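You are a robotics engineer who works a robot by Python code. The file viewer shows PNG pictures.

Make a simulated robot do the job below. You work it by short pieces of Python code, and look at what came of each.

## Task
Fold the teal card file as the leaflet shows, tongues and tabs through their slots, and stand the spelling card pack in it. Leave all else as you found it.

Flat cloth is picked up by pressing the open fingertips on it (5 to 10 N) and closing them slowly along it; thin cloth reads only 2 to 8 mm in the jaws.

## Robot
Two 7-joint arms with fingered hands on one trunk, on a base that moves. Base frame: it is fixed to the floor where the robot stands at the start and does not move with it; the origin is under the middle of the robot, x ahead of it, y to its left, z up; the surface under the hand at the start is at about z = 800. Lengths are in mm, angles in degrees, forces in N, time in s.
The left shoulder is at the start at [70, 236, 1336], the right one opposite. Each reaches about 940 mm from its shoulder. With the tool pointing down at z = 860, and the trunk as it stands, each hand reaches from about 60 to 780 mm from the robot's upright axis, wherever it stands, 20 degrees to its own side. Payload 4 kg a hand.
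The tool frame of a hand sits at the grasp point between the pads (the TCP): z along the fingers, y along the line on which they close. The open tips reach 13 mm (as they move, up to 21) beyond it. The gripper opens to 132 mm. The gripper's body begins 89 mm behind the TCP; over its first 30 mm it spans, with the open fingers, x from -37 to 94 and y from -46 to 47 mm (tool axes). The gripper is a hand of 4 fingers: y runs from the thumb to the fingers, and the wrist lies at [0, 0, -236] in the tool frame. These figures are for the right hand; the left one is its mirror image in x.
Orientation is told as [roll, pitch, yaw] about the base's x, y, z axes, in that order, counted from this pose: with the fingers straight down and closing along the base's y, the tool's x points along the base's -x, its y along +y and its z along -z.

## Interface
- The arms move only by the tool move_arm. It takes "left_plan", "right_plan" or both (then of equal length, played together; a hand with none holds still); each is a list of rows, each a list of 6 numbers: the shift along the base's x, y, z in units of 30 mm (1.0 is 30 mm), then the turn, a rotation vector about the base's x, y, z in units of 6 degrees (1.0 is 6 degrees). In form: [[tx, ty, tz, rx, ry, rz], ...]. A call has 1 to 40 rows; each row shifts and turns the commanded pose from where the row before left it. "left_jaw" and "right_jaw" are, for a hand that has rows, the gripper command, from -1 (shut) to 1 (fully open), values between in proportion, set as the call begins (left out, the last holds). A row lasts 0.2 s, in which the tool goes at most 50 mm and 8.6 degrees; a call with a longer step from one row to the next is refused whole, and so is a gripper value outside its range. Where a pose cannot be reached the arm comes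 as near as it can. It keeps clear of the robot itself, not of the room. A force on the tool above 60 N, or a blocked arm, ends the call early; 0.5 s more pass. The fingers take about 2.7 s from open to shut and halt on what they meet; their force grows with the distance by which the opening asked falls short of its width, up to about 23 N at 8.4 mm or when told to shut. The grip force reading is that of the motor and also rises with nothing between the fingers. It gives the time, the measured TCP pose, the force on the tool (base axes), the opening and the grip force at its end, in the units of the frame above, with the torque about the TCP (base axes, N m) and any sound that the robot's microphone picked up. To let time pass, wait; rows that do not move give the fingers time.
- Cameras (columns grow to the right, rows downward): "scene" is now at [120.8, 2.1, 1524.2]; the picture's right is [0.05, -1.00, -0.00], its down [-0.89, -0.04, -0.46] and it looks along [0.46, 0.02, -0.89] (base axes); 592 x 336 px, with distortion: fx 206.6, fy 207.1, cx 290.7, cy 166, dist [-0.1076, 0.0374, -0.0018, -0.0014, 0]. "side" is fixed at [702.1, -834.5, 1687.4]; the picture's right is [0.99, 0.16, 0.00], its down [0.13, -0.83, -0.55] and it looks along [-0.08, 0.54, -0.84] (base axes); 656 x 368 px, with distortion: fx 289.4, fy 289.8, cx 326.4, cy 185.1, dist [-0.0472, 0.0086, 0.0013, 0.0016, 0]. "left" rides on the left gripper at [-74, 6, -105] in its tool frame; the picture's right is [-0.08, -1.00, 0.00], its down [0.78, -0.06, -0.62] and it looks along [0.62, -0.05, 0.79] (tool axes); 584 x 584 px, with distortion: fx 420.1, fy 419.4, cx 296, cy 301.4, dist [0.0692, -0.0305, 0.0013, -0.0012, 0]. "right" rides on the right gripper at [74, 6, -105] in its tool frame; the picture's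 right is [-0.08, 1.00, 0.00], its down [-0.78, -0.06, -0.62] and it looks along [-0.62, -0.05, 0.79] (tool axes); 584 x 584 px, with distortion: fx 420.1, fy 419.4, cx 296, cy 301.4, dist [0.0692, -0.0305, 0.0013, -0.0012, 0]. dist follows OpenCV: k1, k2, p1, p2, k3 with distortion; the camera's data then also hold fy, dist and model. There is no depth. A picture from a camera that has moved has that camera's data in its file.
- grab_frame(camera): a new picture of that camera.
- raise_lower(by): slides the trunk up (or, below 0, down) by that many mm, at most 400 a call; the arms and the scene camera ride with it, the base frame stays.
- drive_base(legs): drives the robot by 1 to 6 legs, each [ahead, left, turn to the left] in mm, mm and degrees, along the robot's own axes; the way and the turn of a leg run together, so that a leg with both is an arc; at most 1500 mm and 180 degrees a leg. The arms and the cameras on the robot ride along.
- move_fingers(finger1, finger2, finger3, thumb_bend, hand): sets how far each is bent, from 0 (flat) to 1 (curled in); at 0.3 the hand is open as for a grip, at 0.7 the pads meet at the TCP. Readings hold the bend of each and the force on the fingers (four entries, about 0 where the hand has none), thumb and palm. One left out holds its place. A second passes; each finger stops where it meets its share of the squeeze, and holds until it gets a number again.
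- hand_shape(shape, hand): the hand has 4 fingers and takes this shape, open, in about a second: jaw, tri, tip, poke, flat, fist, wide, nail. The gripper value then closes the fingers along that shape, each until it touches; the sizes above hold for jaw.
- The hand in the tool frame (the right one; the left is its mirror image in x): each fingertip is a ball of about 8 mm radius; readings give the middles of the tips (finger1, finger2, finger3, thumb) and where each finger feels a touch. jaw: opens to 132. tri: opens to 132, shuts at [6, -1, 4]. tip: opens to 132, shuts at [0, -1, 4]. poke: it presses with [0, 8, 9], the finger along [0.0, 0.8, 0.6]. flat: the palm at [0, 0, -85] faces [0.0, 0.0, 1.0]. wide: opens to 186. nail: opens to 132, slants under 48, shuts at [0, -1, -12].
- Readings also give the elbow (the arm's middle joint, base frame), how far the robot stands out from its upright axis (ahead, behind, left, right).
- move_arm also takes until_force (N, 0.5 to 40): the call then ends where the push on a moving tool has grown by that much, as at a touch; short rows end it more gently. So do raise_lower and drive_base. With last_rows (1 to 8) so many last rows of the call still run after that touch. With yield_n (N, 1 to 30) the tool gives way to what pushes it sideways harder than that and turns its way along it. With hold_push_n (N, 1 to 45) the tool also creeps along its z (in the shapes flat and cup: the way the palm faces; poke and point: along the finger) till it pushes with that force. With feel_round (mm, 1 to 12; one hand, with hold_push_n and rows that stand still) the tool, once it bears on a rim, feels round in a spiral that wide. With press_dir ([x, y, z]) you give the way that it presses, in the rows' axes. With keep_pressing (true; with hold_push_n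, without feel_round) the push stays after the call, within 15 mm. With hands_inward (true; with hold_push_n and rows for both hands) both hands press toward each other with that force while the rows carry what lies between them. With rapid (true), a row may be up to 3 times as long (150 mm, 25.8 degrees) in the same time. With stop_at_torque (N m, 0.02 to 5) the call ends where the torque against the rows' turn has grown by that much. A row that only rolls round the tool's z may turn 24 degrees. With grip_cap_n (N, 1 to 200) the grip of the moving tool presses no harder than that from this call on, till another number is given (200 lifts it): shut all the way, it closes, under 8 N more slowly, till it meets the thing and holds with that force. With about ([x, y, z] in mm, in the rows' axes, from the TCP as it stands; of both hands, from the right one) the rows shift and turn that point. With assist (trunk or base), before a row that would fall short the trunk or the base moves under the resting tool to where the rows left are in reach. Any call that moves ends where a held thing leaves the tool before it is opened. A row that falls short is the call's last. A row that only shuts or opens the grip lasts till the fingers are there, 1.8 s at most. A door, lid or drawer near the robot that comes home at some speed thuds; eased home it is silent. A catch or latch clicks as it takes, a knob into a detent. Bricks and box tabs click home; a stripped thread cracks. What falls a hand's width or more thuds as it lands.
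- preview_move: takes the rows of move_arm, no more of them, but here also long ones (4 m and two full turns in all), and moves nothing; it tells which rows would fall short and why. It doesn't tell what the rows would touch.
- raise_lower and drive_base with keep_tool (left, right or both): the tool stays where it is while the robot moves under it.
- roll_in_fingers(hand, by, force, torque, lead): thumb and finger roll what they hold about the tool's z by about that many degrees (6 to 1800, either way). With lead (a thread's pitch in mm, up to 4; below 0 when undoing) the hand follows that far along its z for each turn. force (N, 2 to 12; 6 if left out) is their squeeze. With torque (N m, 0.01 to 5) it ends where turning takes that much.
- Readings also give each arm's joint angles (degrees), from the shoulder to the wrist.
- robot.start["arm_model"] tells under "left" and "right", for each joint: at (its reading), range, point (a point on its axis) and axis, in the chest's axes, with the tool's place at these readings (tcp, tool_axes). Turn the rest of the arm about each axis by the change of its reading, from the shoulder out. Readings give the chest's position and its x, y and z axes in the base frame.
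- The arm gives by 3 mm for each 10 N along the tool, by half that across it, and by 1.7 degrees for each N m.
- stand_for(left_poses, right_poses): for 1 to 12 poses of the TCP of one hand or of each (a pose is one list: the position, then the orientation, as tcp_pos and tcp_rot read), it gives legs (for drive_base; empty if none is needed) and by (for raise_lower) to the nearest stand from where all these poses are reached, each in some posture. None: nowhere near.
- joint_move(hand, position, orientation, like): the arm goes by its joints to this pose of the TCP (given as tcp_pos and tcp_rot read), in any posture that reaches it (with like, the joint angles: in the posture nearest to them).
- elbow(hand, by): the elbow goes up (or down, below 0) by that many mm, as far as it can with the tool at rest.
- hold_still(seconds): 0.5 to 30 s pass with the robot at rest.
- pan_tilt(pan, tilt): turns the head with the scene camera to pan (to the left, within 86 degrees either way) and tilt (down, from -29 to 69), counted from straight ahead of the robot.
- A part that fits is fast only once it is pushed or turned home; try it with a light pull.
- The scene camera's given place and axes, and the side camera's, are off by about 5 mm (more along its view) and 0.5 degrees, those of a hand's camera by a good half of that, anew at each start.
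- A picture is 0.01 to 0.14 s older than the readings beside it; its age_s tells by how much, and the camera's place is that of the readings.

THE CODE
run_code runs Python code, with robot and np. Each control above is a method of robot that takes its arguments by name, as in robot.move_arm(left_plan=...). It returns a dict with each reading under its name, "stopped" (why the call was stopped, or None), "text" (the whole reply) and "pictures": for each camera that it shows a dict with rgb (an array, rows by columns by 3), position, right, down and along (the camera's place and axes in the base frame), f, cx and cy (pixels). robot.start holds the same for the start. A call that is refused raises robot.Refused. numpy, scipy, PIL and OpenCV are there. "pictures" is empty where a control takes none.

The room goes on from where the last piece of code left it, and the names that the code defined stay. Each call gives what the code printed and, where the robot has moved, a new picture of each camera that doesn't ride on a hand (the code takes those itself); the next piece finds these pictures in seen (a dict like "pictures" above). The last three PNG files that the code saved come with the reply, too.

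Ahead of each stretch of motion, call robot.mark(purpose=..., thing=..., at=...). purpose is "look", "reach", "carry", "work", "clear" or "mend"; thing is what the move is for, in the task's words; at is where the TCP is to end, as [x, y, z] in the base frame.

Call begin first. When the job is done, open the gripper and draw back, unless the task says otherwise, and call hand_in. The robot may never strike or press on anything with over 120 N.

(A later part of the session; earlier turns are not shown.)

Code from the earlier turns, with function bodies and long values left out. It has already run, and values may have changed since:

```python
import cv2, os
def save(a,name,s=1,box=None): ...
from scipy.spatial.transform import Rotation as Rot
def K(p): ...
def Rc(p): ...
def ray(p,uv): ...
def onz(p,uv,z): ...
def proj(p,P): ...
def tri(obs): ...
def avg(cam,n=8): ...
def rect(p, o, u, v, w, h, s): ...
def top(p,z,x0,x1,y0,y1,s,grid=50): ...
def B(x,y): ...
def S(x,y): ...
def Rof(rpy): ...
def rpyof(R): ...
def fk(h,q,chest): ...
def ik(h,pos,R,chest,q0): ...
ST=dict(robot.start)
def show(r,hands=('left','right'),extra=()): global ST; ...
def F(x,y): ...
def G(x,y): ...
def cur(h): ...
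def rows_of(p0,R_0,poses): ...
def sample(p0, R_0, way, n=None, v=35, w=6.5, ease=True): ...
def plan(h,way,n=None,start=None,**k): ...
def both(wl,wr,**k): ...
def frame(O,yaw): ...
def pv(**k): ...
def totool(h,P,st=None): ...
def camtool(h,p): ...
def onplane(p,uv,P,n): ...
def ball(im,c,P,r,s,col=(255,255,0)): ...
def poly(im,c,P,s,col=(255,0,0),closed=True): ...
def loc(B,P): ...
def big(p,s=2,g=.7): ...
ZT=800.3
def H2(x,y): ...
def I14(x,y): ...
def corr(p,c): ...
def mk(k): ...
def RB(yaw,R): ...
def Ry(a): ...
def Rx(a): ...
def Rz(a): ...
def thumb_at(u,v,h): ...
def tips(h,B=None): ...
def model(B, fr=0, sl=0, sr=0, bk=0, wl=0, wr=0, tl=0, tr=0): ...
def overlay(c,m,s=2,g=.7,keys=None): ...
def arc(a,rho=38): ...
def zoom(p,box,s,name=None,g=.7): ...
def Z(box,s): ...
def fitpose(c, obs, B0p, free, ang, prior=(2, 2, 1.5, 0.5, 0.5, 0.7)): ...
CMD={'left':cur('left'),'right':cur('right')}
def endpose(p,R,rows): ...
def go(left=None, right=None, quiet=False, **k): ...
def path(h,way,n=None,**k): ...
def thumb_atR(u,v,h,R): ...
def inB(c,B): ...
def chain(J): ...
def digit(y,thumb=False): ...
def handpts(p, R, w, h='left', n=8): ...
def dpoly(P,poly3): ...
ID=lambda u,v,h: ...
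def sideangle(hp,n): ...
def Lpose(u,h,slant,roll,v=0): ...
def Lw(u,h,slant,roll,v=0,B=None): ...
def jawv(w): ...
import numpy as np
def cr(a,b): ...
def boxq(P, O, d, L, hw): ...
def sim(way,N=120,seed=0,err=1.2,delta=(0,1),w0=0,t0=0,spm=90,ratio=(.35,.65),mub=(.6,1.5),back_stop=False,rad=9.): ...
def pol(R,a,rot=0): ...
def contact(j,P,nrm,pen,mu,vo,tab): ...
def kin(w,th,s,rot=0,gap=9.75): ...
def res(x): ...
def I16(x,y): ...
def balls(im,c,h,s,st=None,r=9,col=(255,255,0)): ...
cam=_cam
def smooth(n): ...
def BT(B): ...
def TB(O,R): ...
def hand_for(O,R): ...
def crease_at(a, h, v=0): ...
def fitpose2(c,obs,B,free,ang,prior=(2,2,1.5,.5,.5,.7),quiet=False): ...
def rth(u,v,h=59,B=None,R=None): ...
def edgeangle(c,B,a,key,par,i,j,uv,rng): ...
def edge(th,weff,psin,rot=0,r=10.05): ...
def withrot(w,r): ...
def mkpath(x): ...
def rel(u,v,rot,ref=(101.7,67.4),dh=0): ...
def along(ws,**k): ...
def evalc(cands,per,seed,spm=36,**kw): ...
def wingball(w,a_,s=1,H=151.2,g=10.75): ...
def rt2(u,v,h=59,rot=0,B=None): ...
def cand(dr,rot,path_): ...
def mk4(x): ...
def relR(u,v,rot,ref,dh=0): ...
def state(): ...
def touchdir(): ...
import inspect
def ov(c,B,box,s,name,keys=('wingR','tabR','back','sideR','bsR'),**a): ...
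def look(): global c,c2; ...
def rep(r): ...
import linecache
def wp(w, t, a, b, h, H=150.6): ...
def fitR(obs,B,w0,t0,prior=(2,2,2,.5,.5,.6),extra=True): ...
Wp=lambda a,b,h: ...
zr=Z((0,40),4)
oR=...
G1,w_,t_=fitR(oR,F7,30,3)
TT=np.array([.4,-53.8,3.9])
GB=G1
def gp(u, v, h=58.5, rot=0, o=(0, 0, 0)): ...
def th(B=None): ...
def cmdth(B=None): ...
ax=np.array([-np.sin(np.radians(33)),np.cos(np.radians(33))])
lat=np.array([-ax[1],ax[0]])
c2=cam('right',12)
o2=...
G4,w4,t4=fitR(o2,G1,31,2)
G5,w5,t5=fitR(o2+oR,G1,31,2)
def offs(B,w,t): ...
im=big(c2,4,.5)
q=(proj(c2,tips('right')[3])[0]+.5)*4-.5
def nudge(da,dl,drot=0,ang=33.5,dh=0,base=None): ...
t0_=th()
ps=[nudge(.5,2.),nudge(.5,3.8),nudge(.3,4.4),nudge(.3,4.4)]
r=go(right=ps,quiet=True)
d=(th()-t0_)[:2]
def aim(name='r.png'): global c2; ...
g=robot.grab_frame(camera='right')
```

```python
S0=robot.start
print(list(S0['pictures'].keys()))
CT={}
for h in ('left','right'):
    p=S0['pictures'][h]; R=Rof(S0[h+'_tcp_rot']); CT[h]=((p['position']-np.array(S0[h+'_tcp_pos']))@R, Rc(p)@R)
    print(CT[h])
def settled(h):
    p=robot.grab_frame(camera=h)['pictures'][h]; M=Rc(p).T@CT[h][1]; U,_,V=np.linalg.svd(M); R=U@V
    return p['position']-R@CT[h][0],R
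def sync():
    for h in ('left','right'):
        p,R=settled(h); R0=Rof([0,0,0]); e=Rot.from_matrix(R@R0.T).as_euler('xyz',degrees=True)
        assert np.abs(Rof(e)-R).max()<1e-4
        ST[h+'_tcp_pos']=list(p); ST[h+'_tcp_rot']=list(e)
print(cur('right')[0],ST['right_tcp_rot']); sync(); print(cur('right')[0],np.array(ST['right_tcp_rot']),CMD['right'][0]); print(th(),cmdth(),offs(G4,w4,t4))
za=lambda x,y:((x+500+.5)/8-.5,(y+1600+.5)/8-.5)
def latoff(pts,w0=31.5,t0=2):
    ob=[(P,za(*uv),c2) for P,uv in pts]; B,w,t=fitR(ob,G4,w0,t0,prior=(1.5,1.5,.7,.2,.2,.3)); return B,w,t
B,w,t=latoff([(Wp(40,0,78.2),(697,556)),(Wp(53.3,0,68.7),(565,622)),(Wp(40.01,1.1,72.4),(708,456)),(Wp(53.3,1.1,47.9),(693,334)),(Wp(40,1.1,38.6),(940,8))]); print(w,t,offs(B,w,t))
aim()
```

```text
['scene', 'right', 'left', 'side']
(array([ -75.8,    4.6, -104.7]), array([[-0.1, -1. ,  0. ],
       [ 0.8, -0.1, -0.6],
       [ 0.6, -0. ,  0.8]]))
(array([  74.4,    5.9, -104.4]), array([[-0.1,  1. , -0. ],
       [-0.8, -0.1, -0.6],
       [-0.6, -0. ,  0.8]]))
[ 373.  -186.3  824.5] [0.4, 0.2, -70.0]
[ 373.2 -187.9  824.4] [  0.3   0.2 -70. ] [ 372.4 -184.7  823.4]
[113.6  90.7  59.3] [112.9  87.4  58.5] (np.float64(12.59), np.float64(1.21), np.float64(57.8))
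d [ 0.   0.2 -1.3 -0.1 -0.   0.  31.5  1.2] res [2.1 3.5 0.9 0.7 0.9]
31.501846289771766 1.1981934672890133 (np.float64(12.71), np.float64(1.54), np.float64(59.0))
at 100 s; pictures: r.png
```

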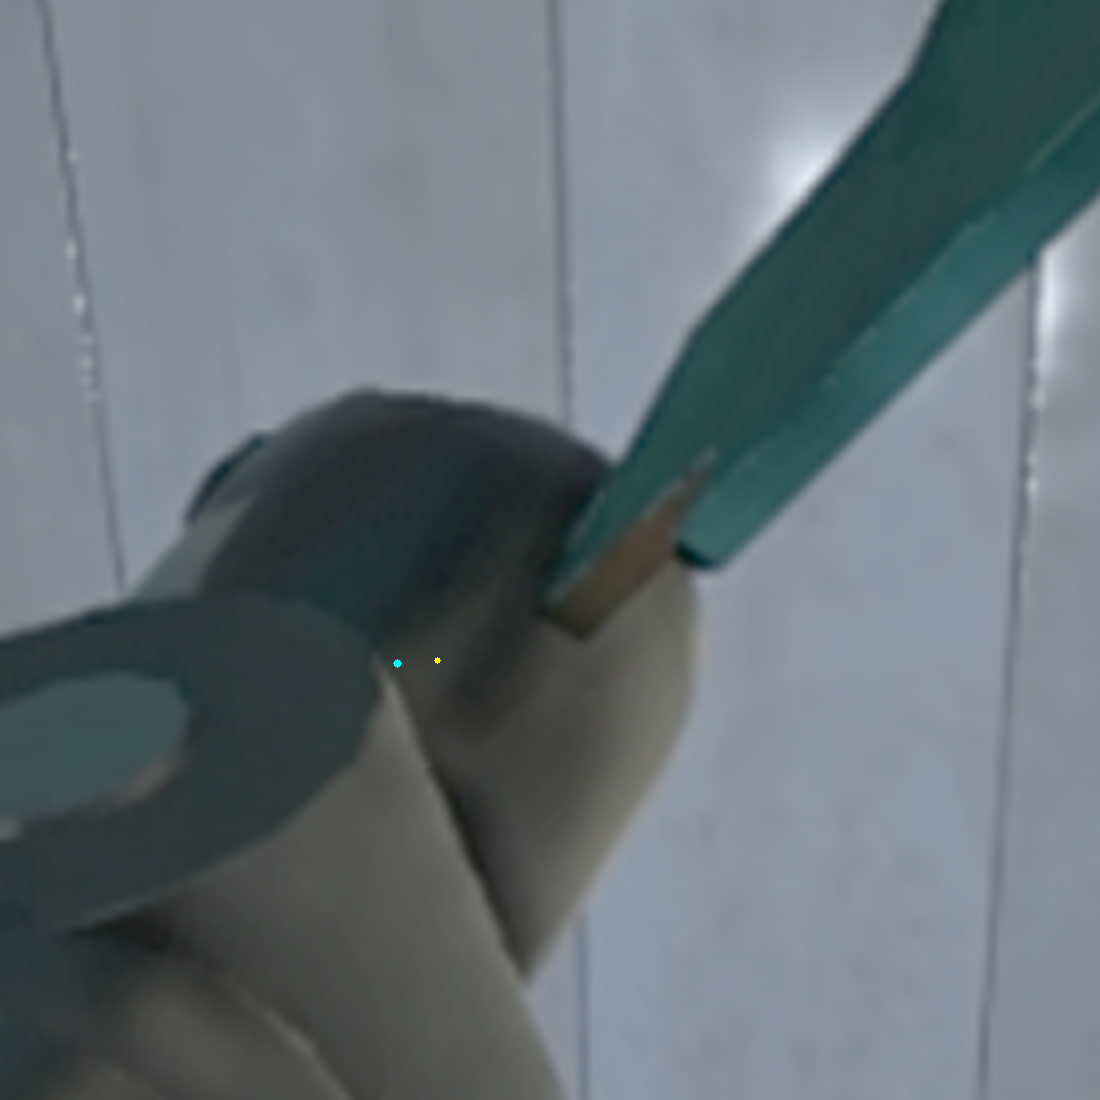

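```python
BPX=za(454,622)
def ballw(c2): 
    d=ray(c2,[BPX])[0]; return c2['position']+d/np.linalg.norm(d)*144.4
def offs2(B,w,t,c2):
    b=loc(B,ballw(c2)); tp=np.array(wp(w,t,53.3,0,58))[:2]*[1,-1]; a=np.radians(w+t); ax=np.array([-np.sin(a),np.cos(a)]); d=b[:2]*[1,-1]-tp
    return np.array([d@ax,d@np.array([-ax[1],ax[0]]),b[2],b[0],-b[1]])
print(offs2(B,w,t,c2)); print('previous picture',offs2(G4,w4,t4,o2[0][2]))
def show8(B,w,t,name='r.png'):
    im=big(c2,8,.5); hb=loc(B,ballw(c2))[2]-1.1
    for hh in (47.9,68.7): poly(im,c2,[B(*wp(w,t,a_,b_,hh)) for a_,b_ in ((40.01,1.1),(53.3,1.1),(53.3,-1.1),(40.01,-1.1))],8,(255,0,0))
    poly(im,c2,[B(*wp(w,t,a_,0,hb)) for a_ in (53.3,66)],8,(0,255,0)); cv2.circle(im,(954,2222),4,(255,255,0),-1)
    save(im[1600:2700,500:1600],name)
show8(B,w,t)
```

```text
[ 12.5   1.7  56.9 114.3  89.9]
previous picture [ 12.9  -3.8  57.8 118.4  93.1]
at 100 s; pictures: r.png
```

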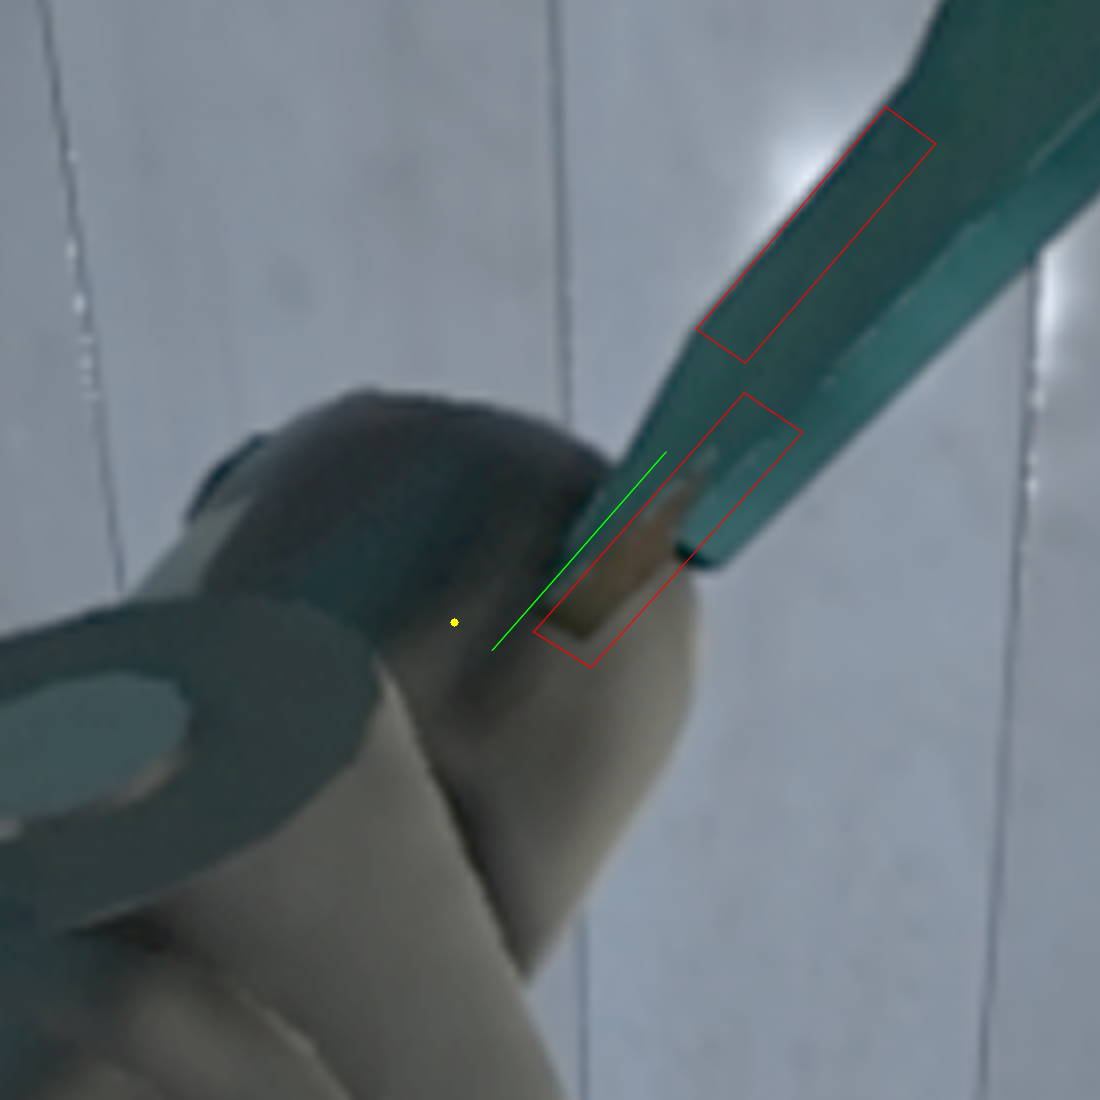

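```python
ps=[nudge(-d,-min(d,3)*.1) for d in (1.5,3,4.3,5.5,6.5,7.5)]
robot.mark(purpose='work',thing='teal card file right tab',at=[float(x) for x in ps[-1][0]])
keep=ps[-1]
r=go(right=ps,quiet=True,until_force=4); rep(r); print(th(),cmdth()); aim(); c=cam('left',10); zoom(c,(384,0,584,200),5,'l.png',.5)
```

```text
t 101.5 stopped None
  + left_touch [[-23.1, 30.0, 4.4], [0.2, 29.1, 4.8], [23.1, 30.0, 3.7], [-0.1, -35.4, 3.9]]
  + right_touch [None, None, None, [4.6, -49.5, 2.5]]
  + right joints allow a turn about the tool's z of [30.0, -330.0]
None [118.5  84.5   1.6] (129, 8.0) [0.1, 0.0, 0.0, 0.1, 3.2, 0.0] [-1.8, -2.6, 0.3] [-1.1, 2.3, 0.6] [76.9, 17.3, -108.6, 91.0, -67.3, -13.2, 143.0] None
[117.2  86.3  60. ] [117.3  81.4  58.5]
at 102 s; pictures: scene, side, r.png, l.png
```

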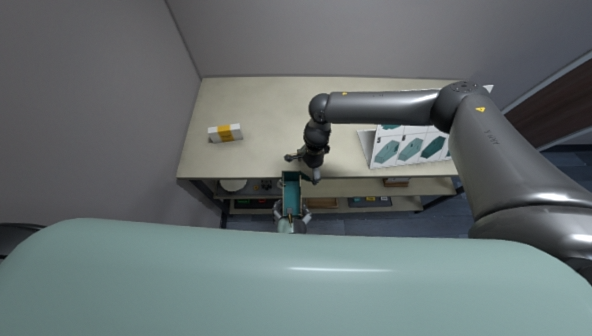

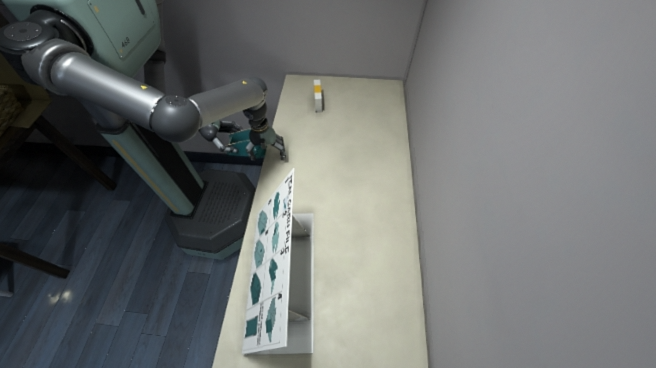

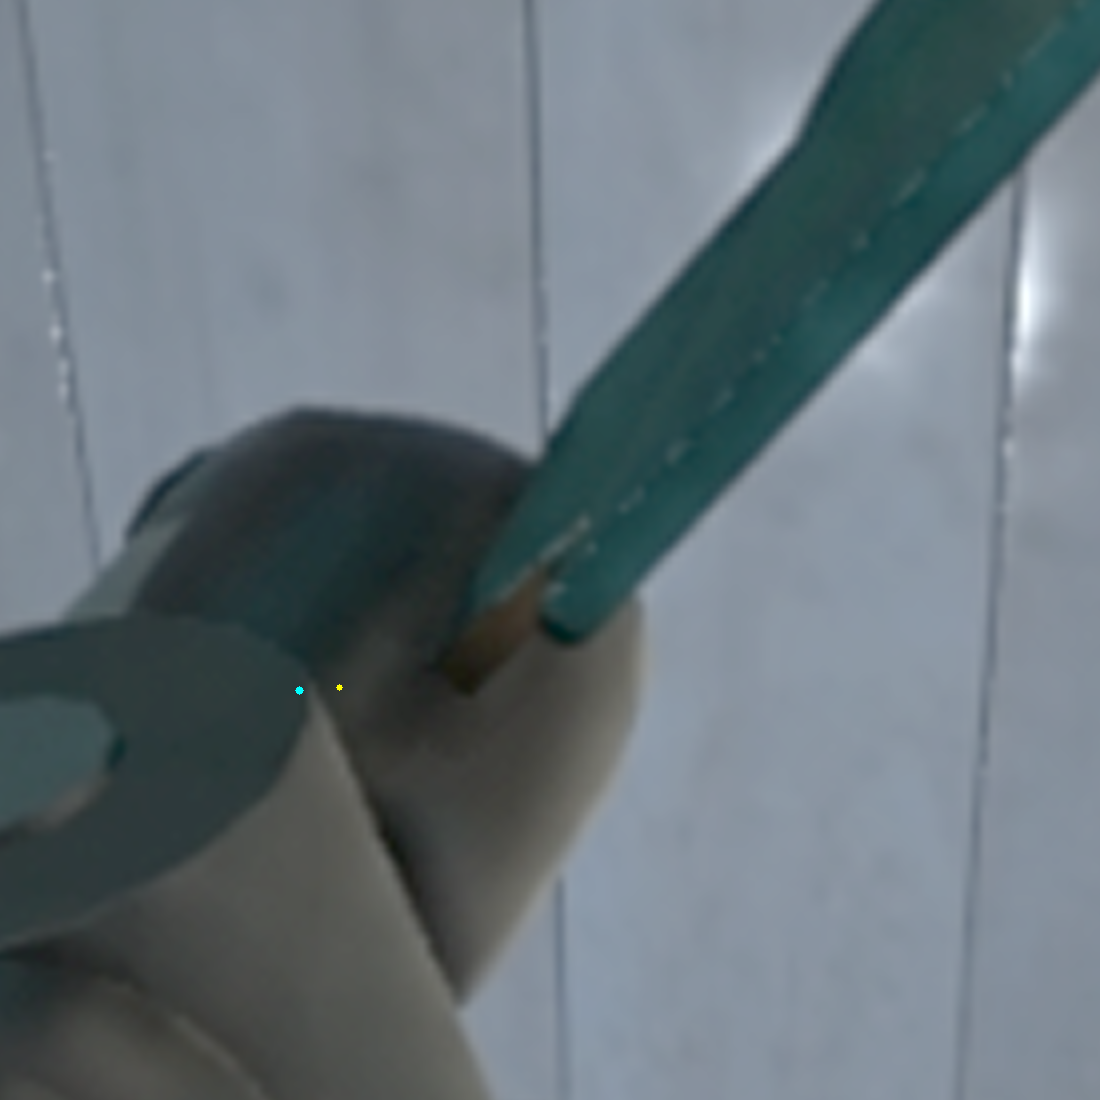

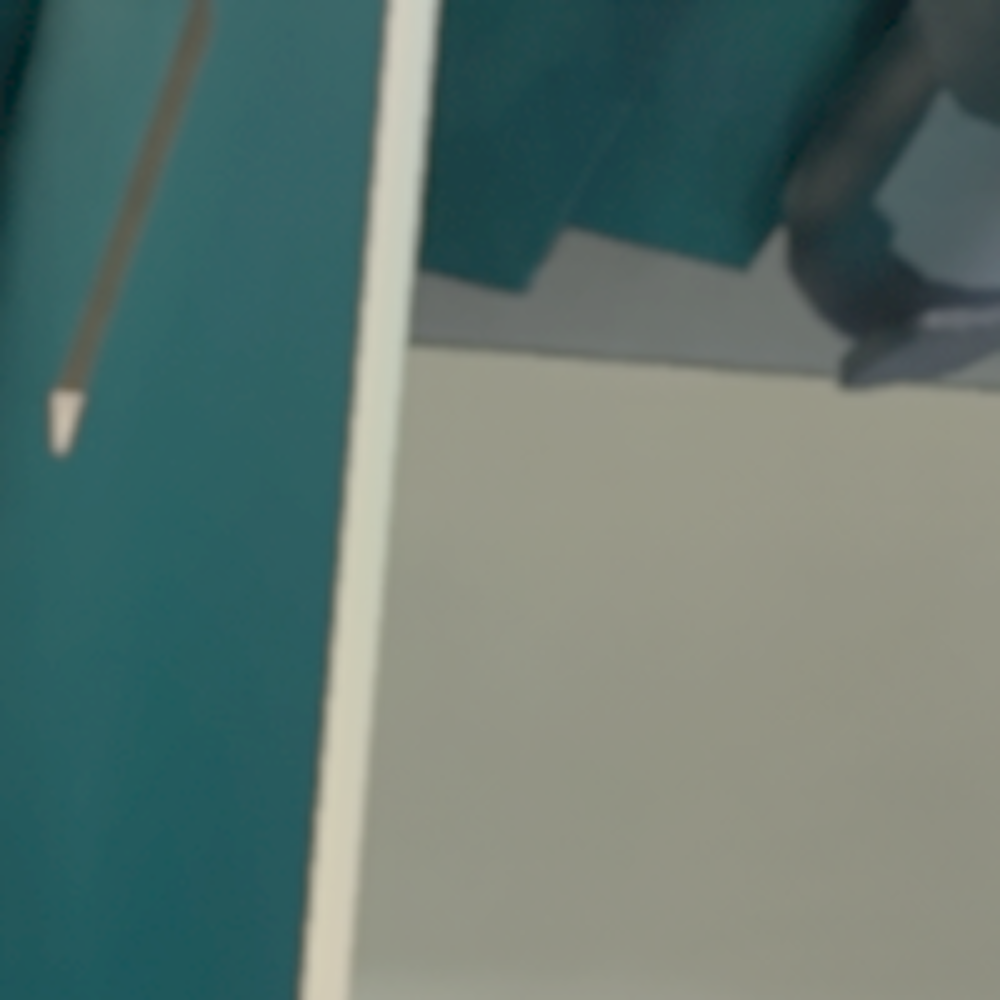

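```python
B,w,t=latoff([(Wp(40,0,78.2),(562,630)),(Wp(53.3,0,68.7),(452,680)),(Wp(40.01,1.1,72.4),(582,527)),(Wp(53.3,1.1,47.9),(576,396)),(Wp(40,1.1,38.6),(835,60))]); print(w,t,offs2(B,w,t,c2))
ps=[nudge(-d,d*.45,drot=d*.7) for d in (1.2,2.3,3.2)]
r=go(right=ps,quiet=True,until_force=6); rep(r); print(th(),cmdth(),ST['right_fingertips'][3]); aim(); c=cam('left',10); zoom(c,(384,0,584,200),5,'l.png',.5)
```

```text
d [ 1.   3.2 -1.9 -0.1 -0.   0.  28.7  3.6] res [1.5 3.9 0.9 2.4 0.6]
28.741546333142313 3.560620834183847 [  7.5   0.2  56.8 120.1  87.6]
t 102.7 stopped None
  + left_touch [[-23.2, 29.8, 5.0], [-0.4, 30.8, 4.9], [22.8, 29.8, 4.2], [-0.5, -34.5, 4.0]]
  + right_touch [None, None, None, [3.9, -48.7, 2.3]]
  + right joints allow a turn about the tool's z of [30.0, -330.0]
None [120.3  82.6   0.2] (134, 7.7) [0.1, 0.0, 0.0, 0.0, 4.7, 0.1] [-1.7, -3.3, -0.1] [-1.5, 2.4, 0.7] [77.5, 16.5, -109.5, 90.3, -67.2, -12.2, 145.3] None
[119.   84.5  58.7] [117.8  77.9  58.5] [0.0, -55.0, 4.4]
at 103 s; pictures: scene, side, r.png, l.png
```

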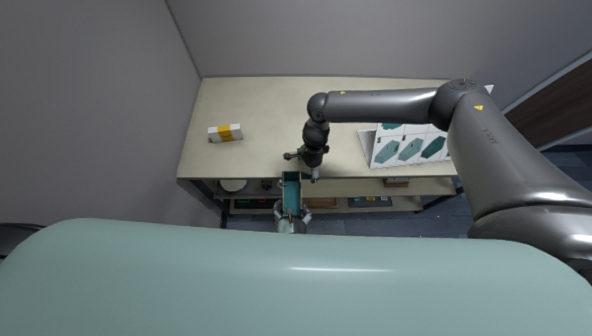

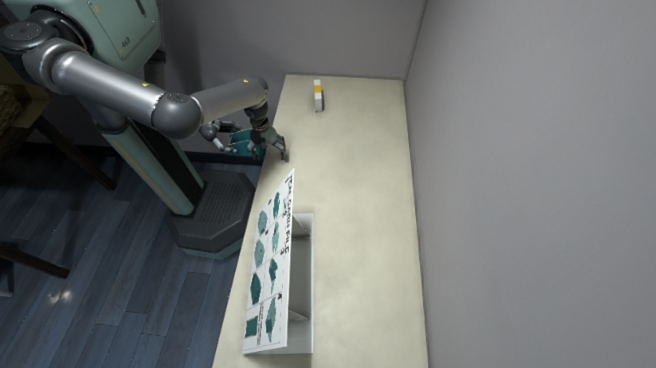

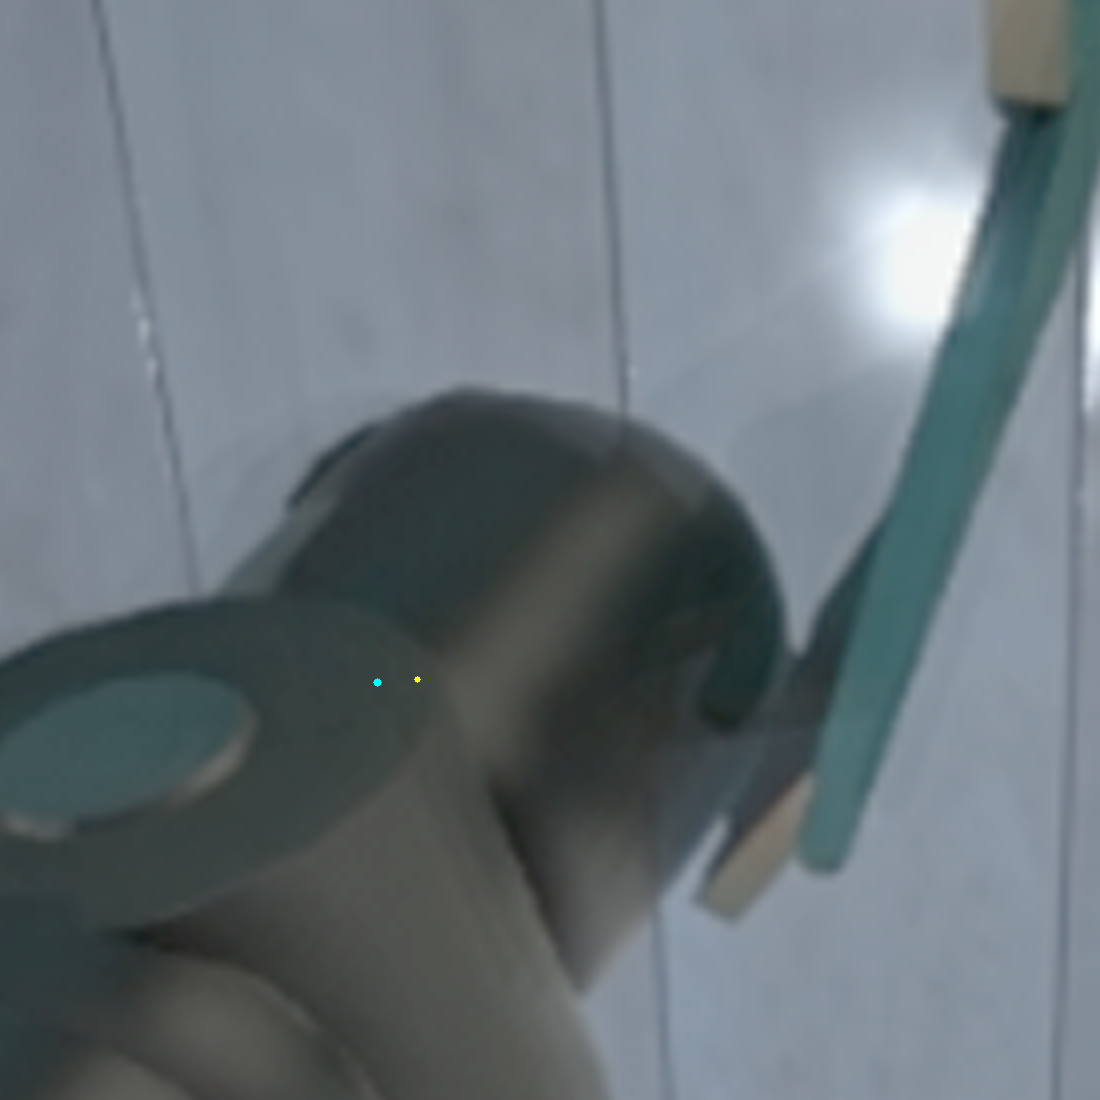

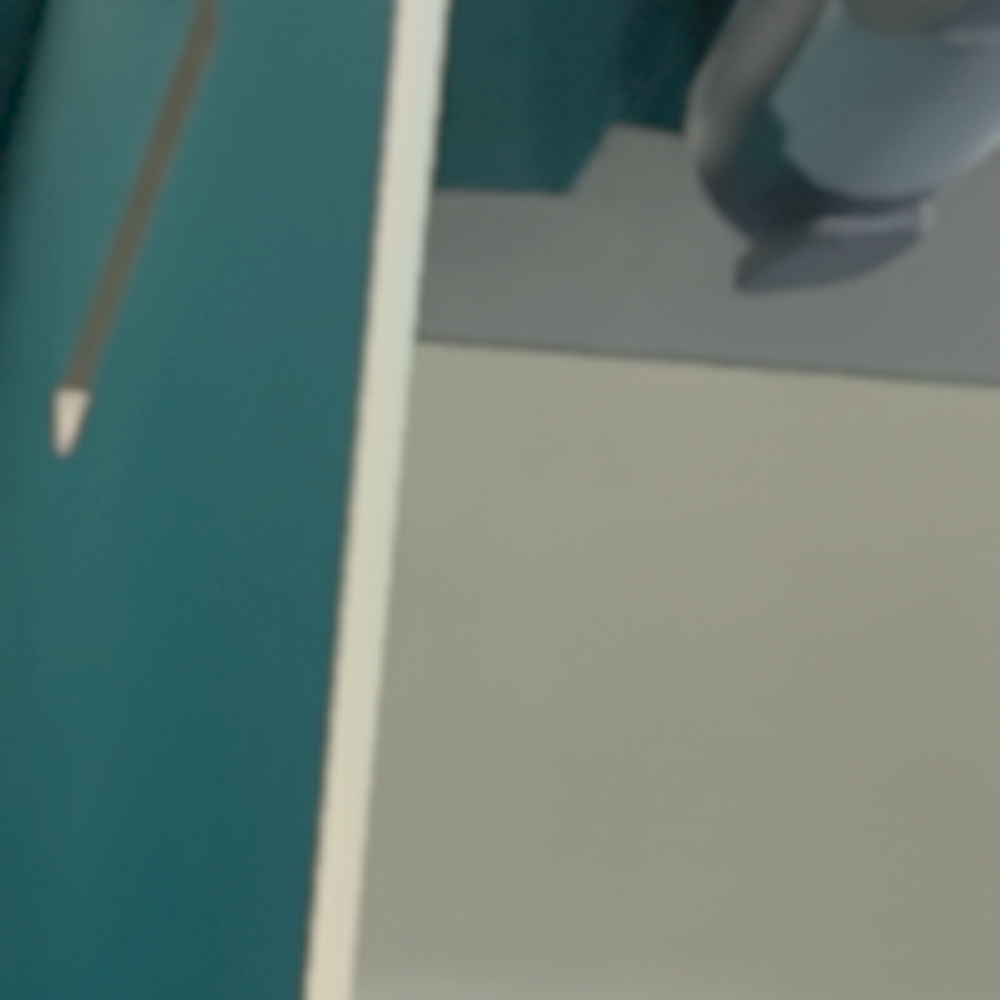

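```python
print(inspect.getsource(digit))
for w in (8,20,53,74): print(w,digit(w,0).ravel(),digit(w+2,1).ravel())
print(ST['right_bend'],ST['right_fingertips'])
print({k:v for k,v in S0.items() if k not in('text','pictures','arm_model')}.keys())
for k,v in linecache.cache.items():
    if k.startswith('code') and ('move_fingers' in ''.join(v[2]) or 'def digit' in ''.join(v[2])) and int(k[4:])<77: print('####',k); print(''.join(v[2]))
c2=cam('right',10); save(big(c2,2,.55),'R.png')
```

```text
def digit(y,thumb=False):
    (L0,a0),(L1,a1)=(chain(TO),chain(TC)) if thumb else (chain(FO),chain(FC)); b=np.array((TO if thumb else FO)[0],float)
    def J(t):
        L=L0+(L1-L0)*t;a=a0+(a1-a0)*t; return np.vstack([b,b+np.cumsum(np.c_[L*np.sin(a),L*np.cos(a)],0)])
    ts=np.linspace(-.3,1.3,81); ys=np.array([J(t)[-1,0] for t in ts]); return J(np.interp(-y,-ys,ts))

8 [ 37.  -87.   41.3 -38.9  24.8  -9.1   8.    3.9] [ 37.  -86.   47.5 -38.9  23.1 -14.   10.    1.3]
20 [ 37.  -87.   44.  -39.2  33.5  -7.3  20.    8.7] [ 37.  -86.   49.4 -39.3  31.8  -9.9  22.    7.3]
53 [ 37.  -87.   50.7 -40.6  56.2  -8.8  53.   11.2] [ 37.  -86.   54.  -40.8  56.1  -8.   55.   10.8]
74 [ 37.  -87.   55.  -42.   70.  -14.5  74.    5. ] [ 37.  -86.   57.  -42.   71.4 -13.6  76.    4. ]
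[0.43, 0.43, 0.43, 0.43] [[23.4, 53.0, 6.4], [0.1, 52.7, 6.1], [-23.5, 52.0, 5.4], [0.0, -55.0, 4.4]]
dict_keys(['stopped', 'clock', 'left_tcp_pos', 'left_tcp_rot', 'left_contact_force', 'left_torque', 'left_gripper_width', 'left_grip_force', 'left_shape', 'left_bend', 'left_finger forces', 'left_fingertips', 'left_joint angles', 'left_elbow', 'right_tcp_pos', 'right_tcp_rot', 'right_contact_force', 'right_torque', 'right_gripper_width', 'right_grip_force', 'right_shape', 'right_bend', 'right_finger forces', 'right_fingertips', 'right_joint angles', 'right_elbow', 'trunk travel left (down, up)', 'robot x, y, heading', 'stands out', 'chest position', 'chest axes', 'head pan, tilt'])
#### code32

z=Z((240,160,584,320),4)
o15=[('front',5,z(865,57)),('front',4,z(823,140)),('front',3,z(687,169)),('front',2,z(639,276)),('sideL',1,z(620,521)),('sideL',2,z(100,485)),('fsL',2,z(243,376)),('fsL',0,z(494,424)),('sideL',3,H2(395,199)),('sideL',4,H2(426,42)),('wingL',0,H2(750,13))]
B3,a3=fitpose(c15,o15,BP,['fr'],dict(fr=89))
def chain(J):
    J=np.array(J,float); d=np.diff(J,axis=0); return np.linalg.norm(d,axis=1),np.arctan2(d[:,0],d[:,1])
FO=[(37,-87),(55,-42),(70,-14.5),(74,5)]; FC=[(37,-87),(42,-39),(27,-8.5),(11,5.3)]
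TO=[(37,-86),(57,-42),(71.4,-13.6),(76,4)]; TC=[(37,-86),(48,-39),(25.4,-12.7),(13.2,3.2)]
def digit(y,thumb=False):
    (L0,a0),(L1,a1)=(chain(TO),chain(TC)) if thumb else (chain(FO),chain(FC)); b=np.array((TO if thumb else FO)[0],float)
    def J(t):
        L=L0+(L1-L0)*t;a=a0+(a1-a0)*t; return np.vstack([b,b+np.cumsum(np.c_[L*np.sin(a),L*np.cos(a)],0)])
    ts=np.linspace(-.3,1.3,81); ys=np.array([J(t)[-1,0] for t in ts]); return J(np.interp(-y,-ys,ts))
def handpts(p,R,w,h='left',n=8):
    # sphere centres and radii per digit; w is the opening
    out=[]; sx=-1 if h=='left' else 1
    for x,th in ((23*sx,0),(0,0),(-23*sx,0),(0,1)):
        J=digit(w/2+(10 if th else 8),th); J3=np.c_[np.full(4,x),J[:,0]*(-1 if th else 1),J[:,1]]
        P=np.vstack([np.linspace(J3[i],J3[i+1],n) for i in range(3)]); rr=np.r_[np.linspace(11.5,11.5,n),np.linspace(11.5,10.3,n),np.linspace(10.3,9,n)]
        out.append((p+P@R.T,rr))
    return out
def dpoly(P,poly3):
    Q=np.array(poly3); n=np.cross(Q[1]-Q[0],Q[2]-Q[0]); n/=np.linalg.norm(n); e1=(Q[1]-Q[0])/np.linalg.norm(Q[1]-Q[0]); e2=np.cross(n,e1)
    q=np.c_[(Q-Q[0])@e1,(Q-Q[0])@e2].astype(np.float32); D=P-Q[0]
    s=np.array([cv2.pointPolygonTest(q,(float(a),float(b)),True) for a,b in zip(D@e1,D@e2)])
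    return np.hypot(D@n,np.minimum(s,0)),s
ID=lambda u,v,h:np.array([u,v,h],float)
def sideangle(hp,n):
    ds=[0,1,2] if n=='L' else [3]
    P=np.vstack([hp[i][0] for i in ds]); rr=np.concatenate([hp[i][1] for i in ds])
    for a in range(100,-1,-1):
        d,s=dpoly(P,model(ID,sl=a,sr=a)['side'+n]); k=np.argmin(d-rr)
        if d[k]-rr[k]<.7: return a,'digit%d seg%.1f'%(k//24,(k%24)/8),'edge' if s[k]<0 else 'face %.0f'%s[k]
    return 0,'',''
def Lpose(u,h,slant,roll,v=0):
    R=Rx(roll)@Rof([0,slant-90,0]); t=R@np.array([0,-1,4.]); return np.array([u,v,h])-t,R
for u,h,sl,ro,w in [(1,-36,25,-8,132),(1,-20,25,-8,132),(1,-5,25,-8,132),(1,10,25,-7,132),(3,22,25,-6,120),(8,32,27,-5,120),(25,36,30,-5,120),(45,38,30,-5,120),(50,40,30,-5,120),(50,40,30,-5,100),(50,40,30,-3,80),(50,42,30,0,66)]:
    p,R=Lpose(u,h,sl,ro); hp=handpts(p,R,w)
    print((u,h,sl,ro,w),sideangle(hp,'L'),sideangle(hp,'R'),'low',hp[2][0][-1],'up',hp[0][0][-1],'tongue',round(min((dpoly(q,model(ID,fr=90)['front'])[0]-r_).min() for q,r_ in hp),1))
at 103 s; pictures: R.png
```

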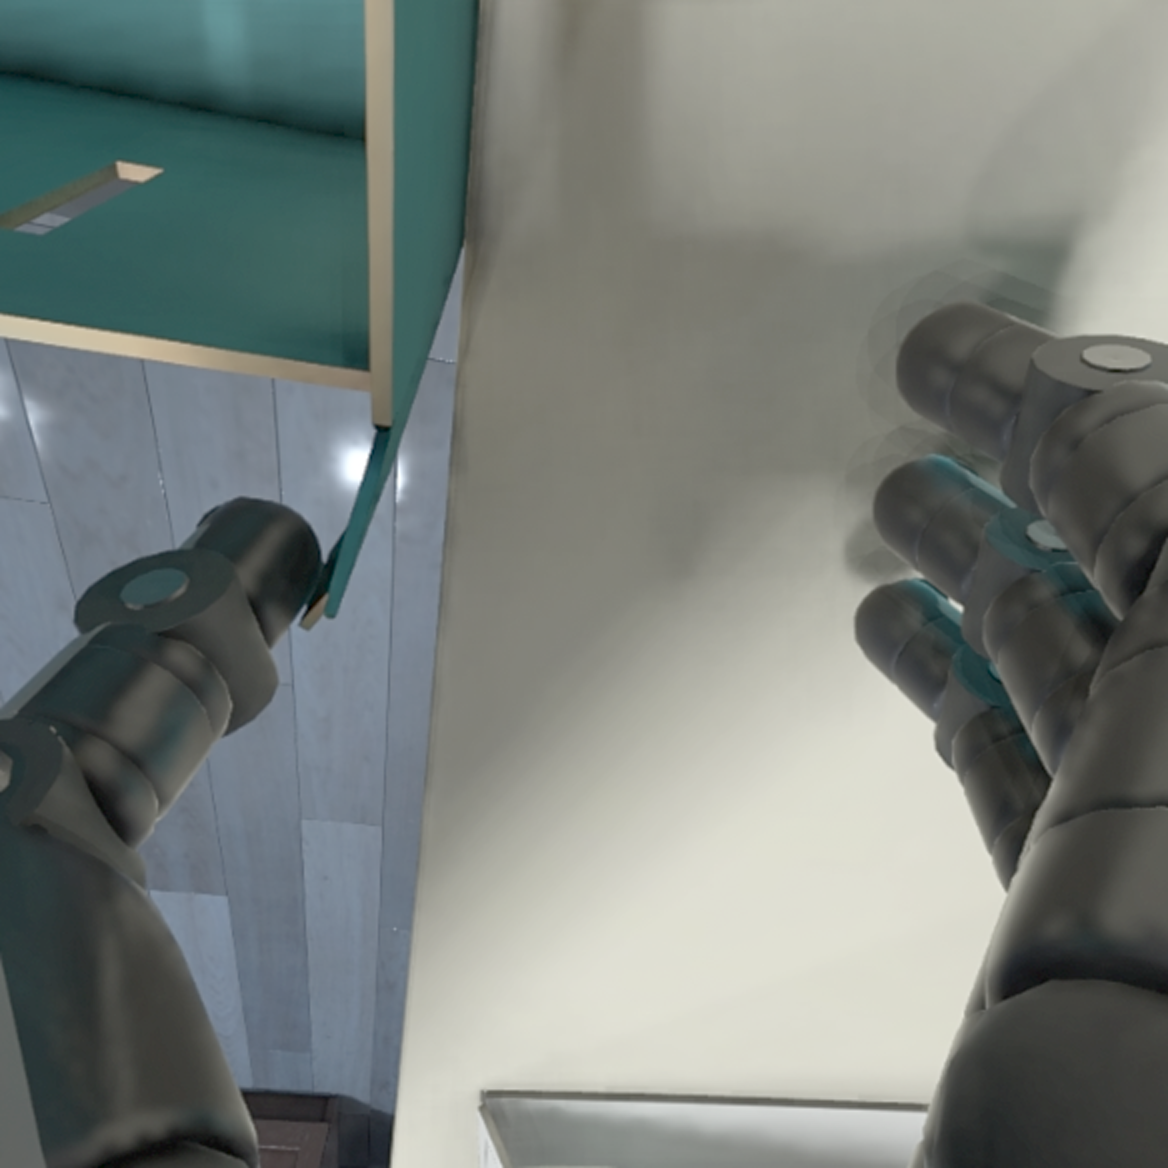

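```python
import re
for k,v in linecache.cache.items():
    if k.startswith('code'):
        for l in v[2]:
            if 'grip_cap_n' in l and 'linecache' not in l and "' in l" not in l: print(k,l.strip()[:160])
r=robot.hold_still(seconds=.5) if False else None
sync(); print(th(),cmdth(),ST['right_tcp_pos'],ST['right_tcp_rot'])
c2=cam('right',12); zoom(c2,(0,60,260,330),4,'r.png',.5)
c=cam('left',10); zoom(c,(384,0,584,200),5,'l.png',.5)
```

```text
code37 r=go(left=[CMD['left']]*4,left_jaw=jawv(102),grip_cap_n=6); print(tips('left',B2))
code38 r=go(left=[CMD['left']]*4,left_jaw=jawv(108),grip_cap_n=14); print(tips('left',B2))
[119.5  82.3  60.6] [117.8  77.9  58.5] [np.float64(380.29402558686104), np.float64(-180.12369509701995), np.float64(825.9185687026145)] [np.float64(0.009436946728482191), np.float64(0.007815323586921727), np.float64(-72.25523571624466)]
at 103 s; pictures: r.png, l.png
```

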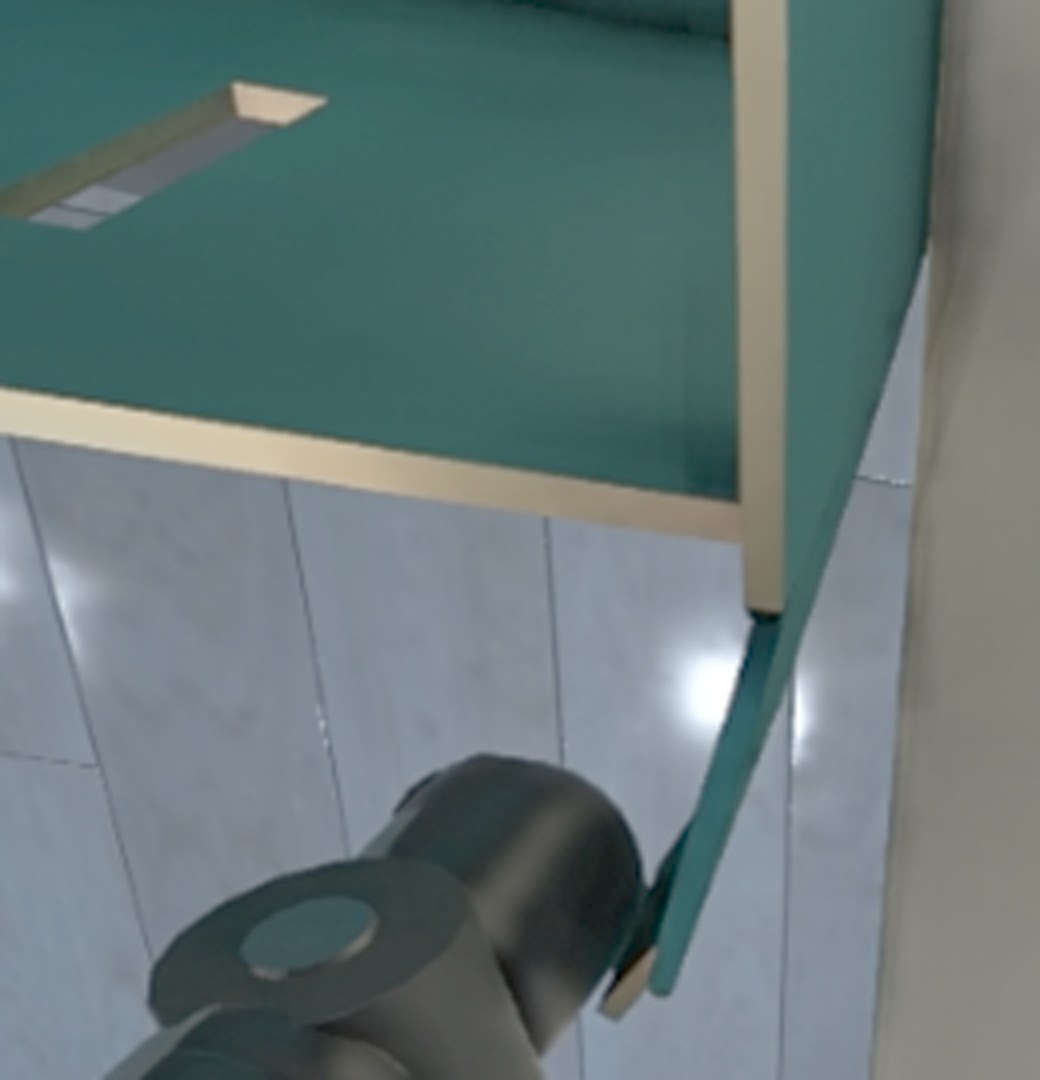

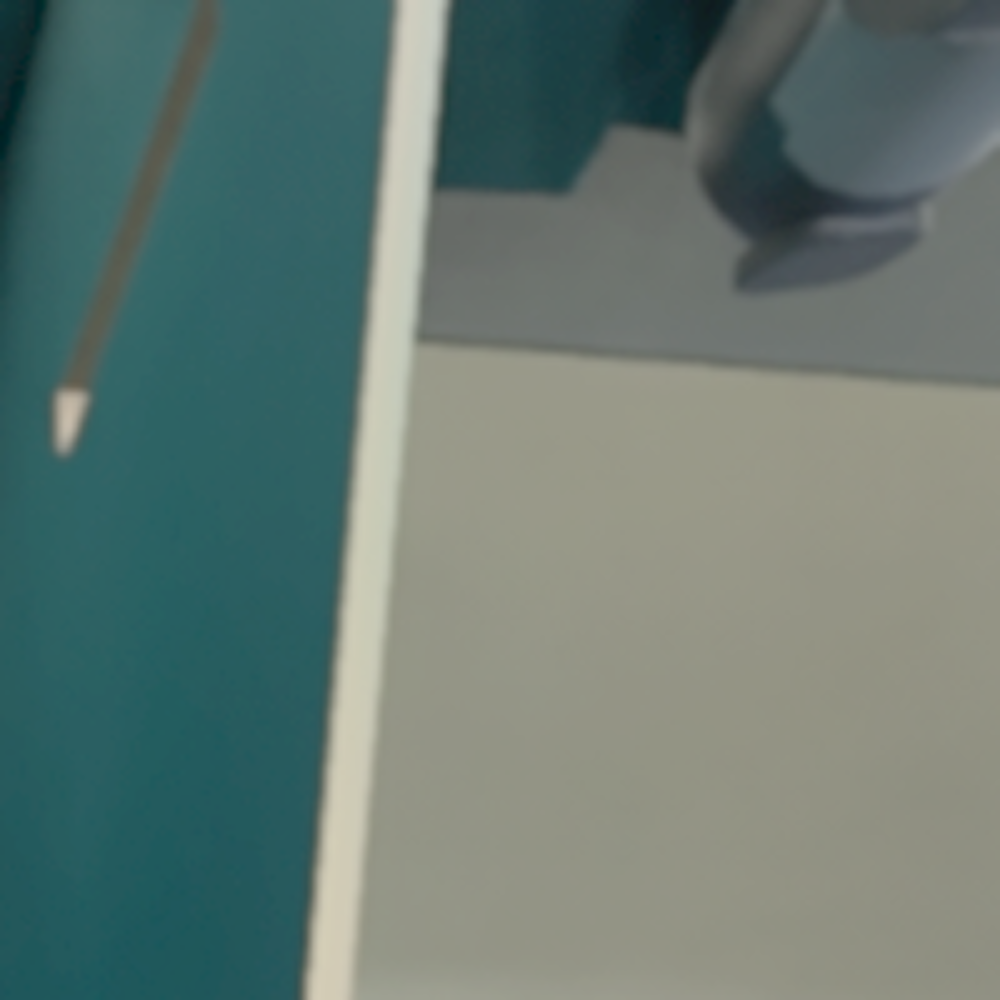

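```python
r=robot.hold_still(seconds=.5); show(r,('right',),('fingertips','bend')); print(th(),cmdth())
c2=cam('right',12); zr=Z((0,60),4); zoom(c2,(0,60,260,330),4,'r.png',.5)
o3=[((108,-30.9,43.1),zr(234,81),c2),((113.6,-30.9,43.1),zr(328,100),c2),((113.6,-30.9,75.1),zr(86,230),c2),
    (Wp(40,0,78.2),zr(660,994),c2),(Wp(53.3,0,68.7),zr(607,1014),c2),(Wp(40.01,1.1,72.4),zr(651,948),c2),
    ((149.5,-30.9,96.1),zr(741,501),c2),((150.6,-34.8,96.5),zr(765,612),c2)]
G6,w6,t6=fitR(o3,G4,15,5); print(w6,t6,th(G6),cmdth(G6),wp(w6,t6,53.3,0,58))
print('table edge',loc(G6,onz(c2,[zr(943,0),zr(868,1079)],ZT)))
```

```text
t 103.7 stopped None
right [380.2, -179.9, 823.4] [0.1, -0.1, -72.1] F [-0.2, -0.5, -0.4] T [0.01, 0.0, -0.01] w 89.1 g 0.1 ff [0.0, 0.0, 0.0, 0.1, 0.0, 0.1]
    fingertips [[23.4, 53.0, 6.4], [0.1, 52.7, 6.1], [-23.5, 52.0, 5.4], [-0.5, -53.8, 3.5]]
    bend [0.43, 0.43, 0.43, 0.43]
  + left_mean force [-1.46, 0.85, -0.43]
  + left_touch [[-23.3, 29.6, 3.8], [0.5, 30.1, 5.4], [22.8, 30.3, 4.0], [0.8, -35.1, 4.2]]
  + right_mean force [-0.07, -0.19, -0.21]
[120.8  82.4  58.9] [117.8  77.9  58.5]
d [-0.3  1.2 -0.2 -0.6  0.8 -0.1 14.7 13.8] res [0.4 0.8 0.7 0.5 2.9 4.5 1.6 3.9]
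14.67210512073687 13.790542826987865 [121.9  82.9  57.1] [118.9  78.4  56.7] (np.float64(134.1299298894111), np.float64(-85.3880495966981), 59.1)
table edge [[ 152.2  -19.8   38.4]
 [ 150.3 -117.7   37.6]]
at 104 s; pictures: scene, side, r.png
```

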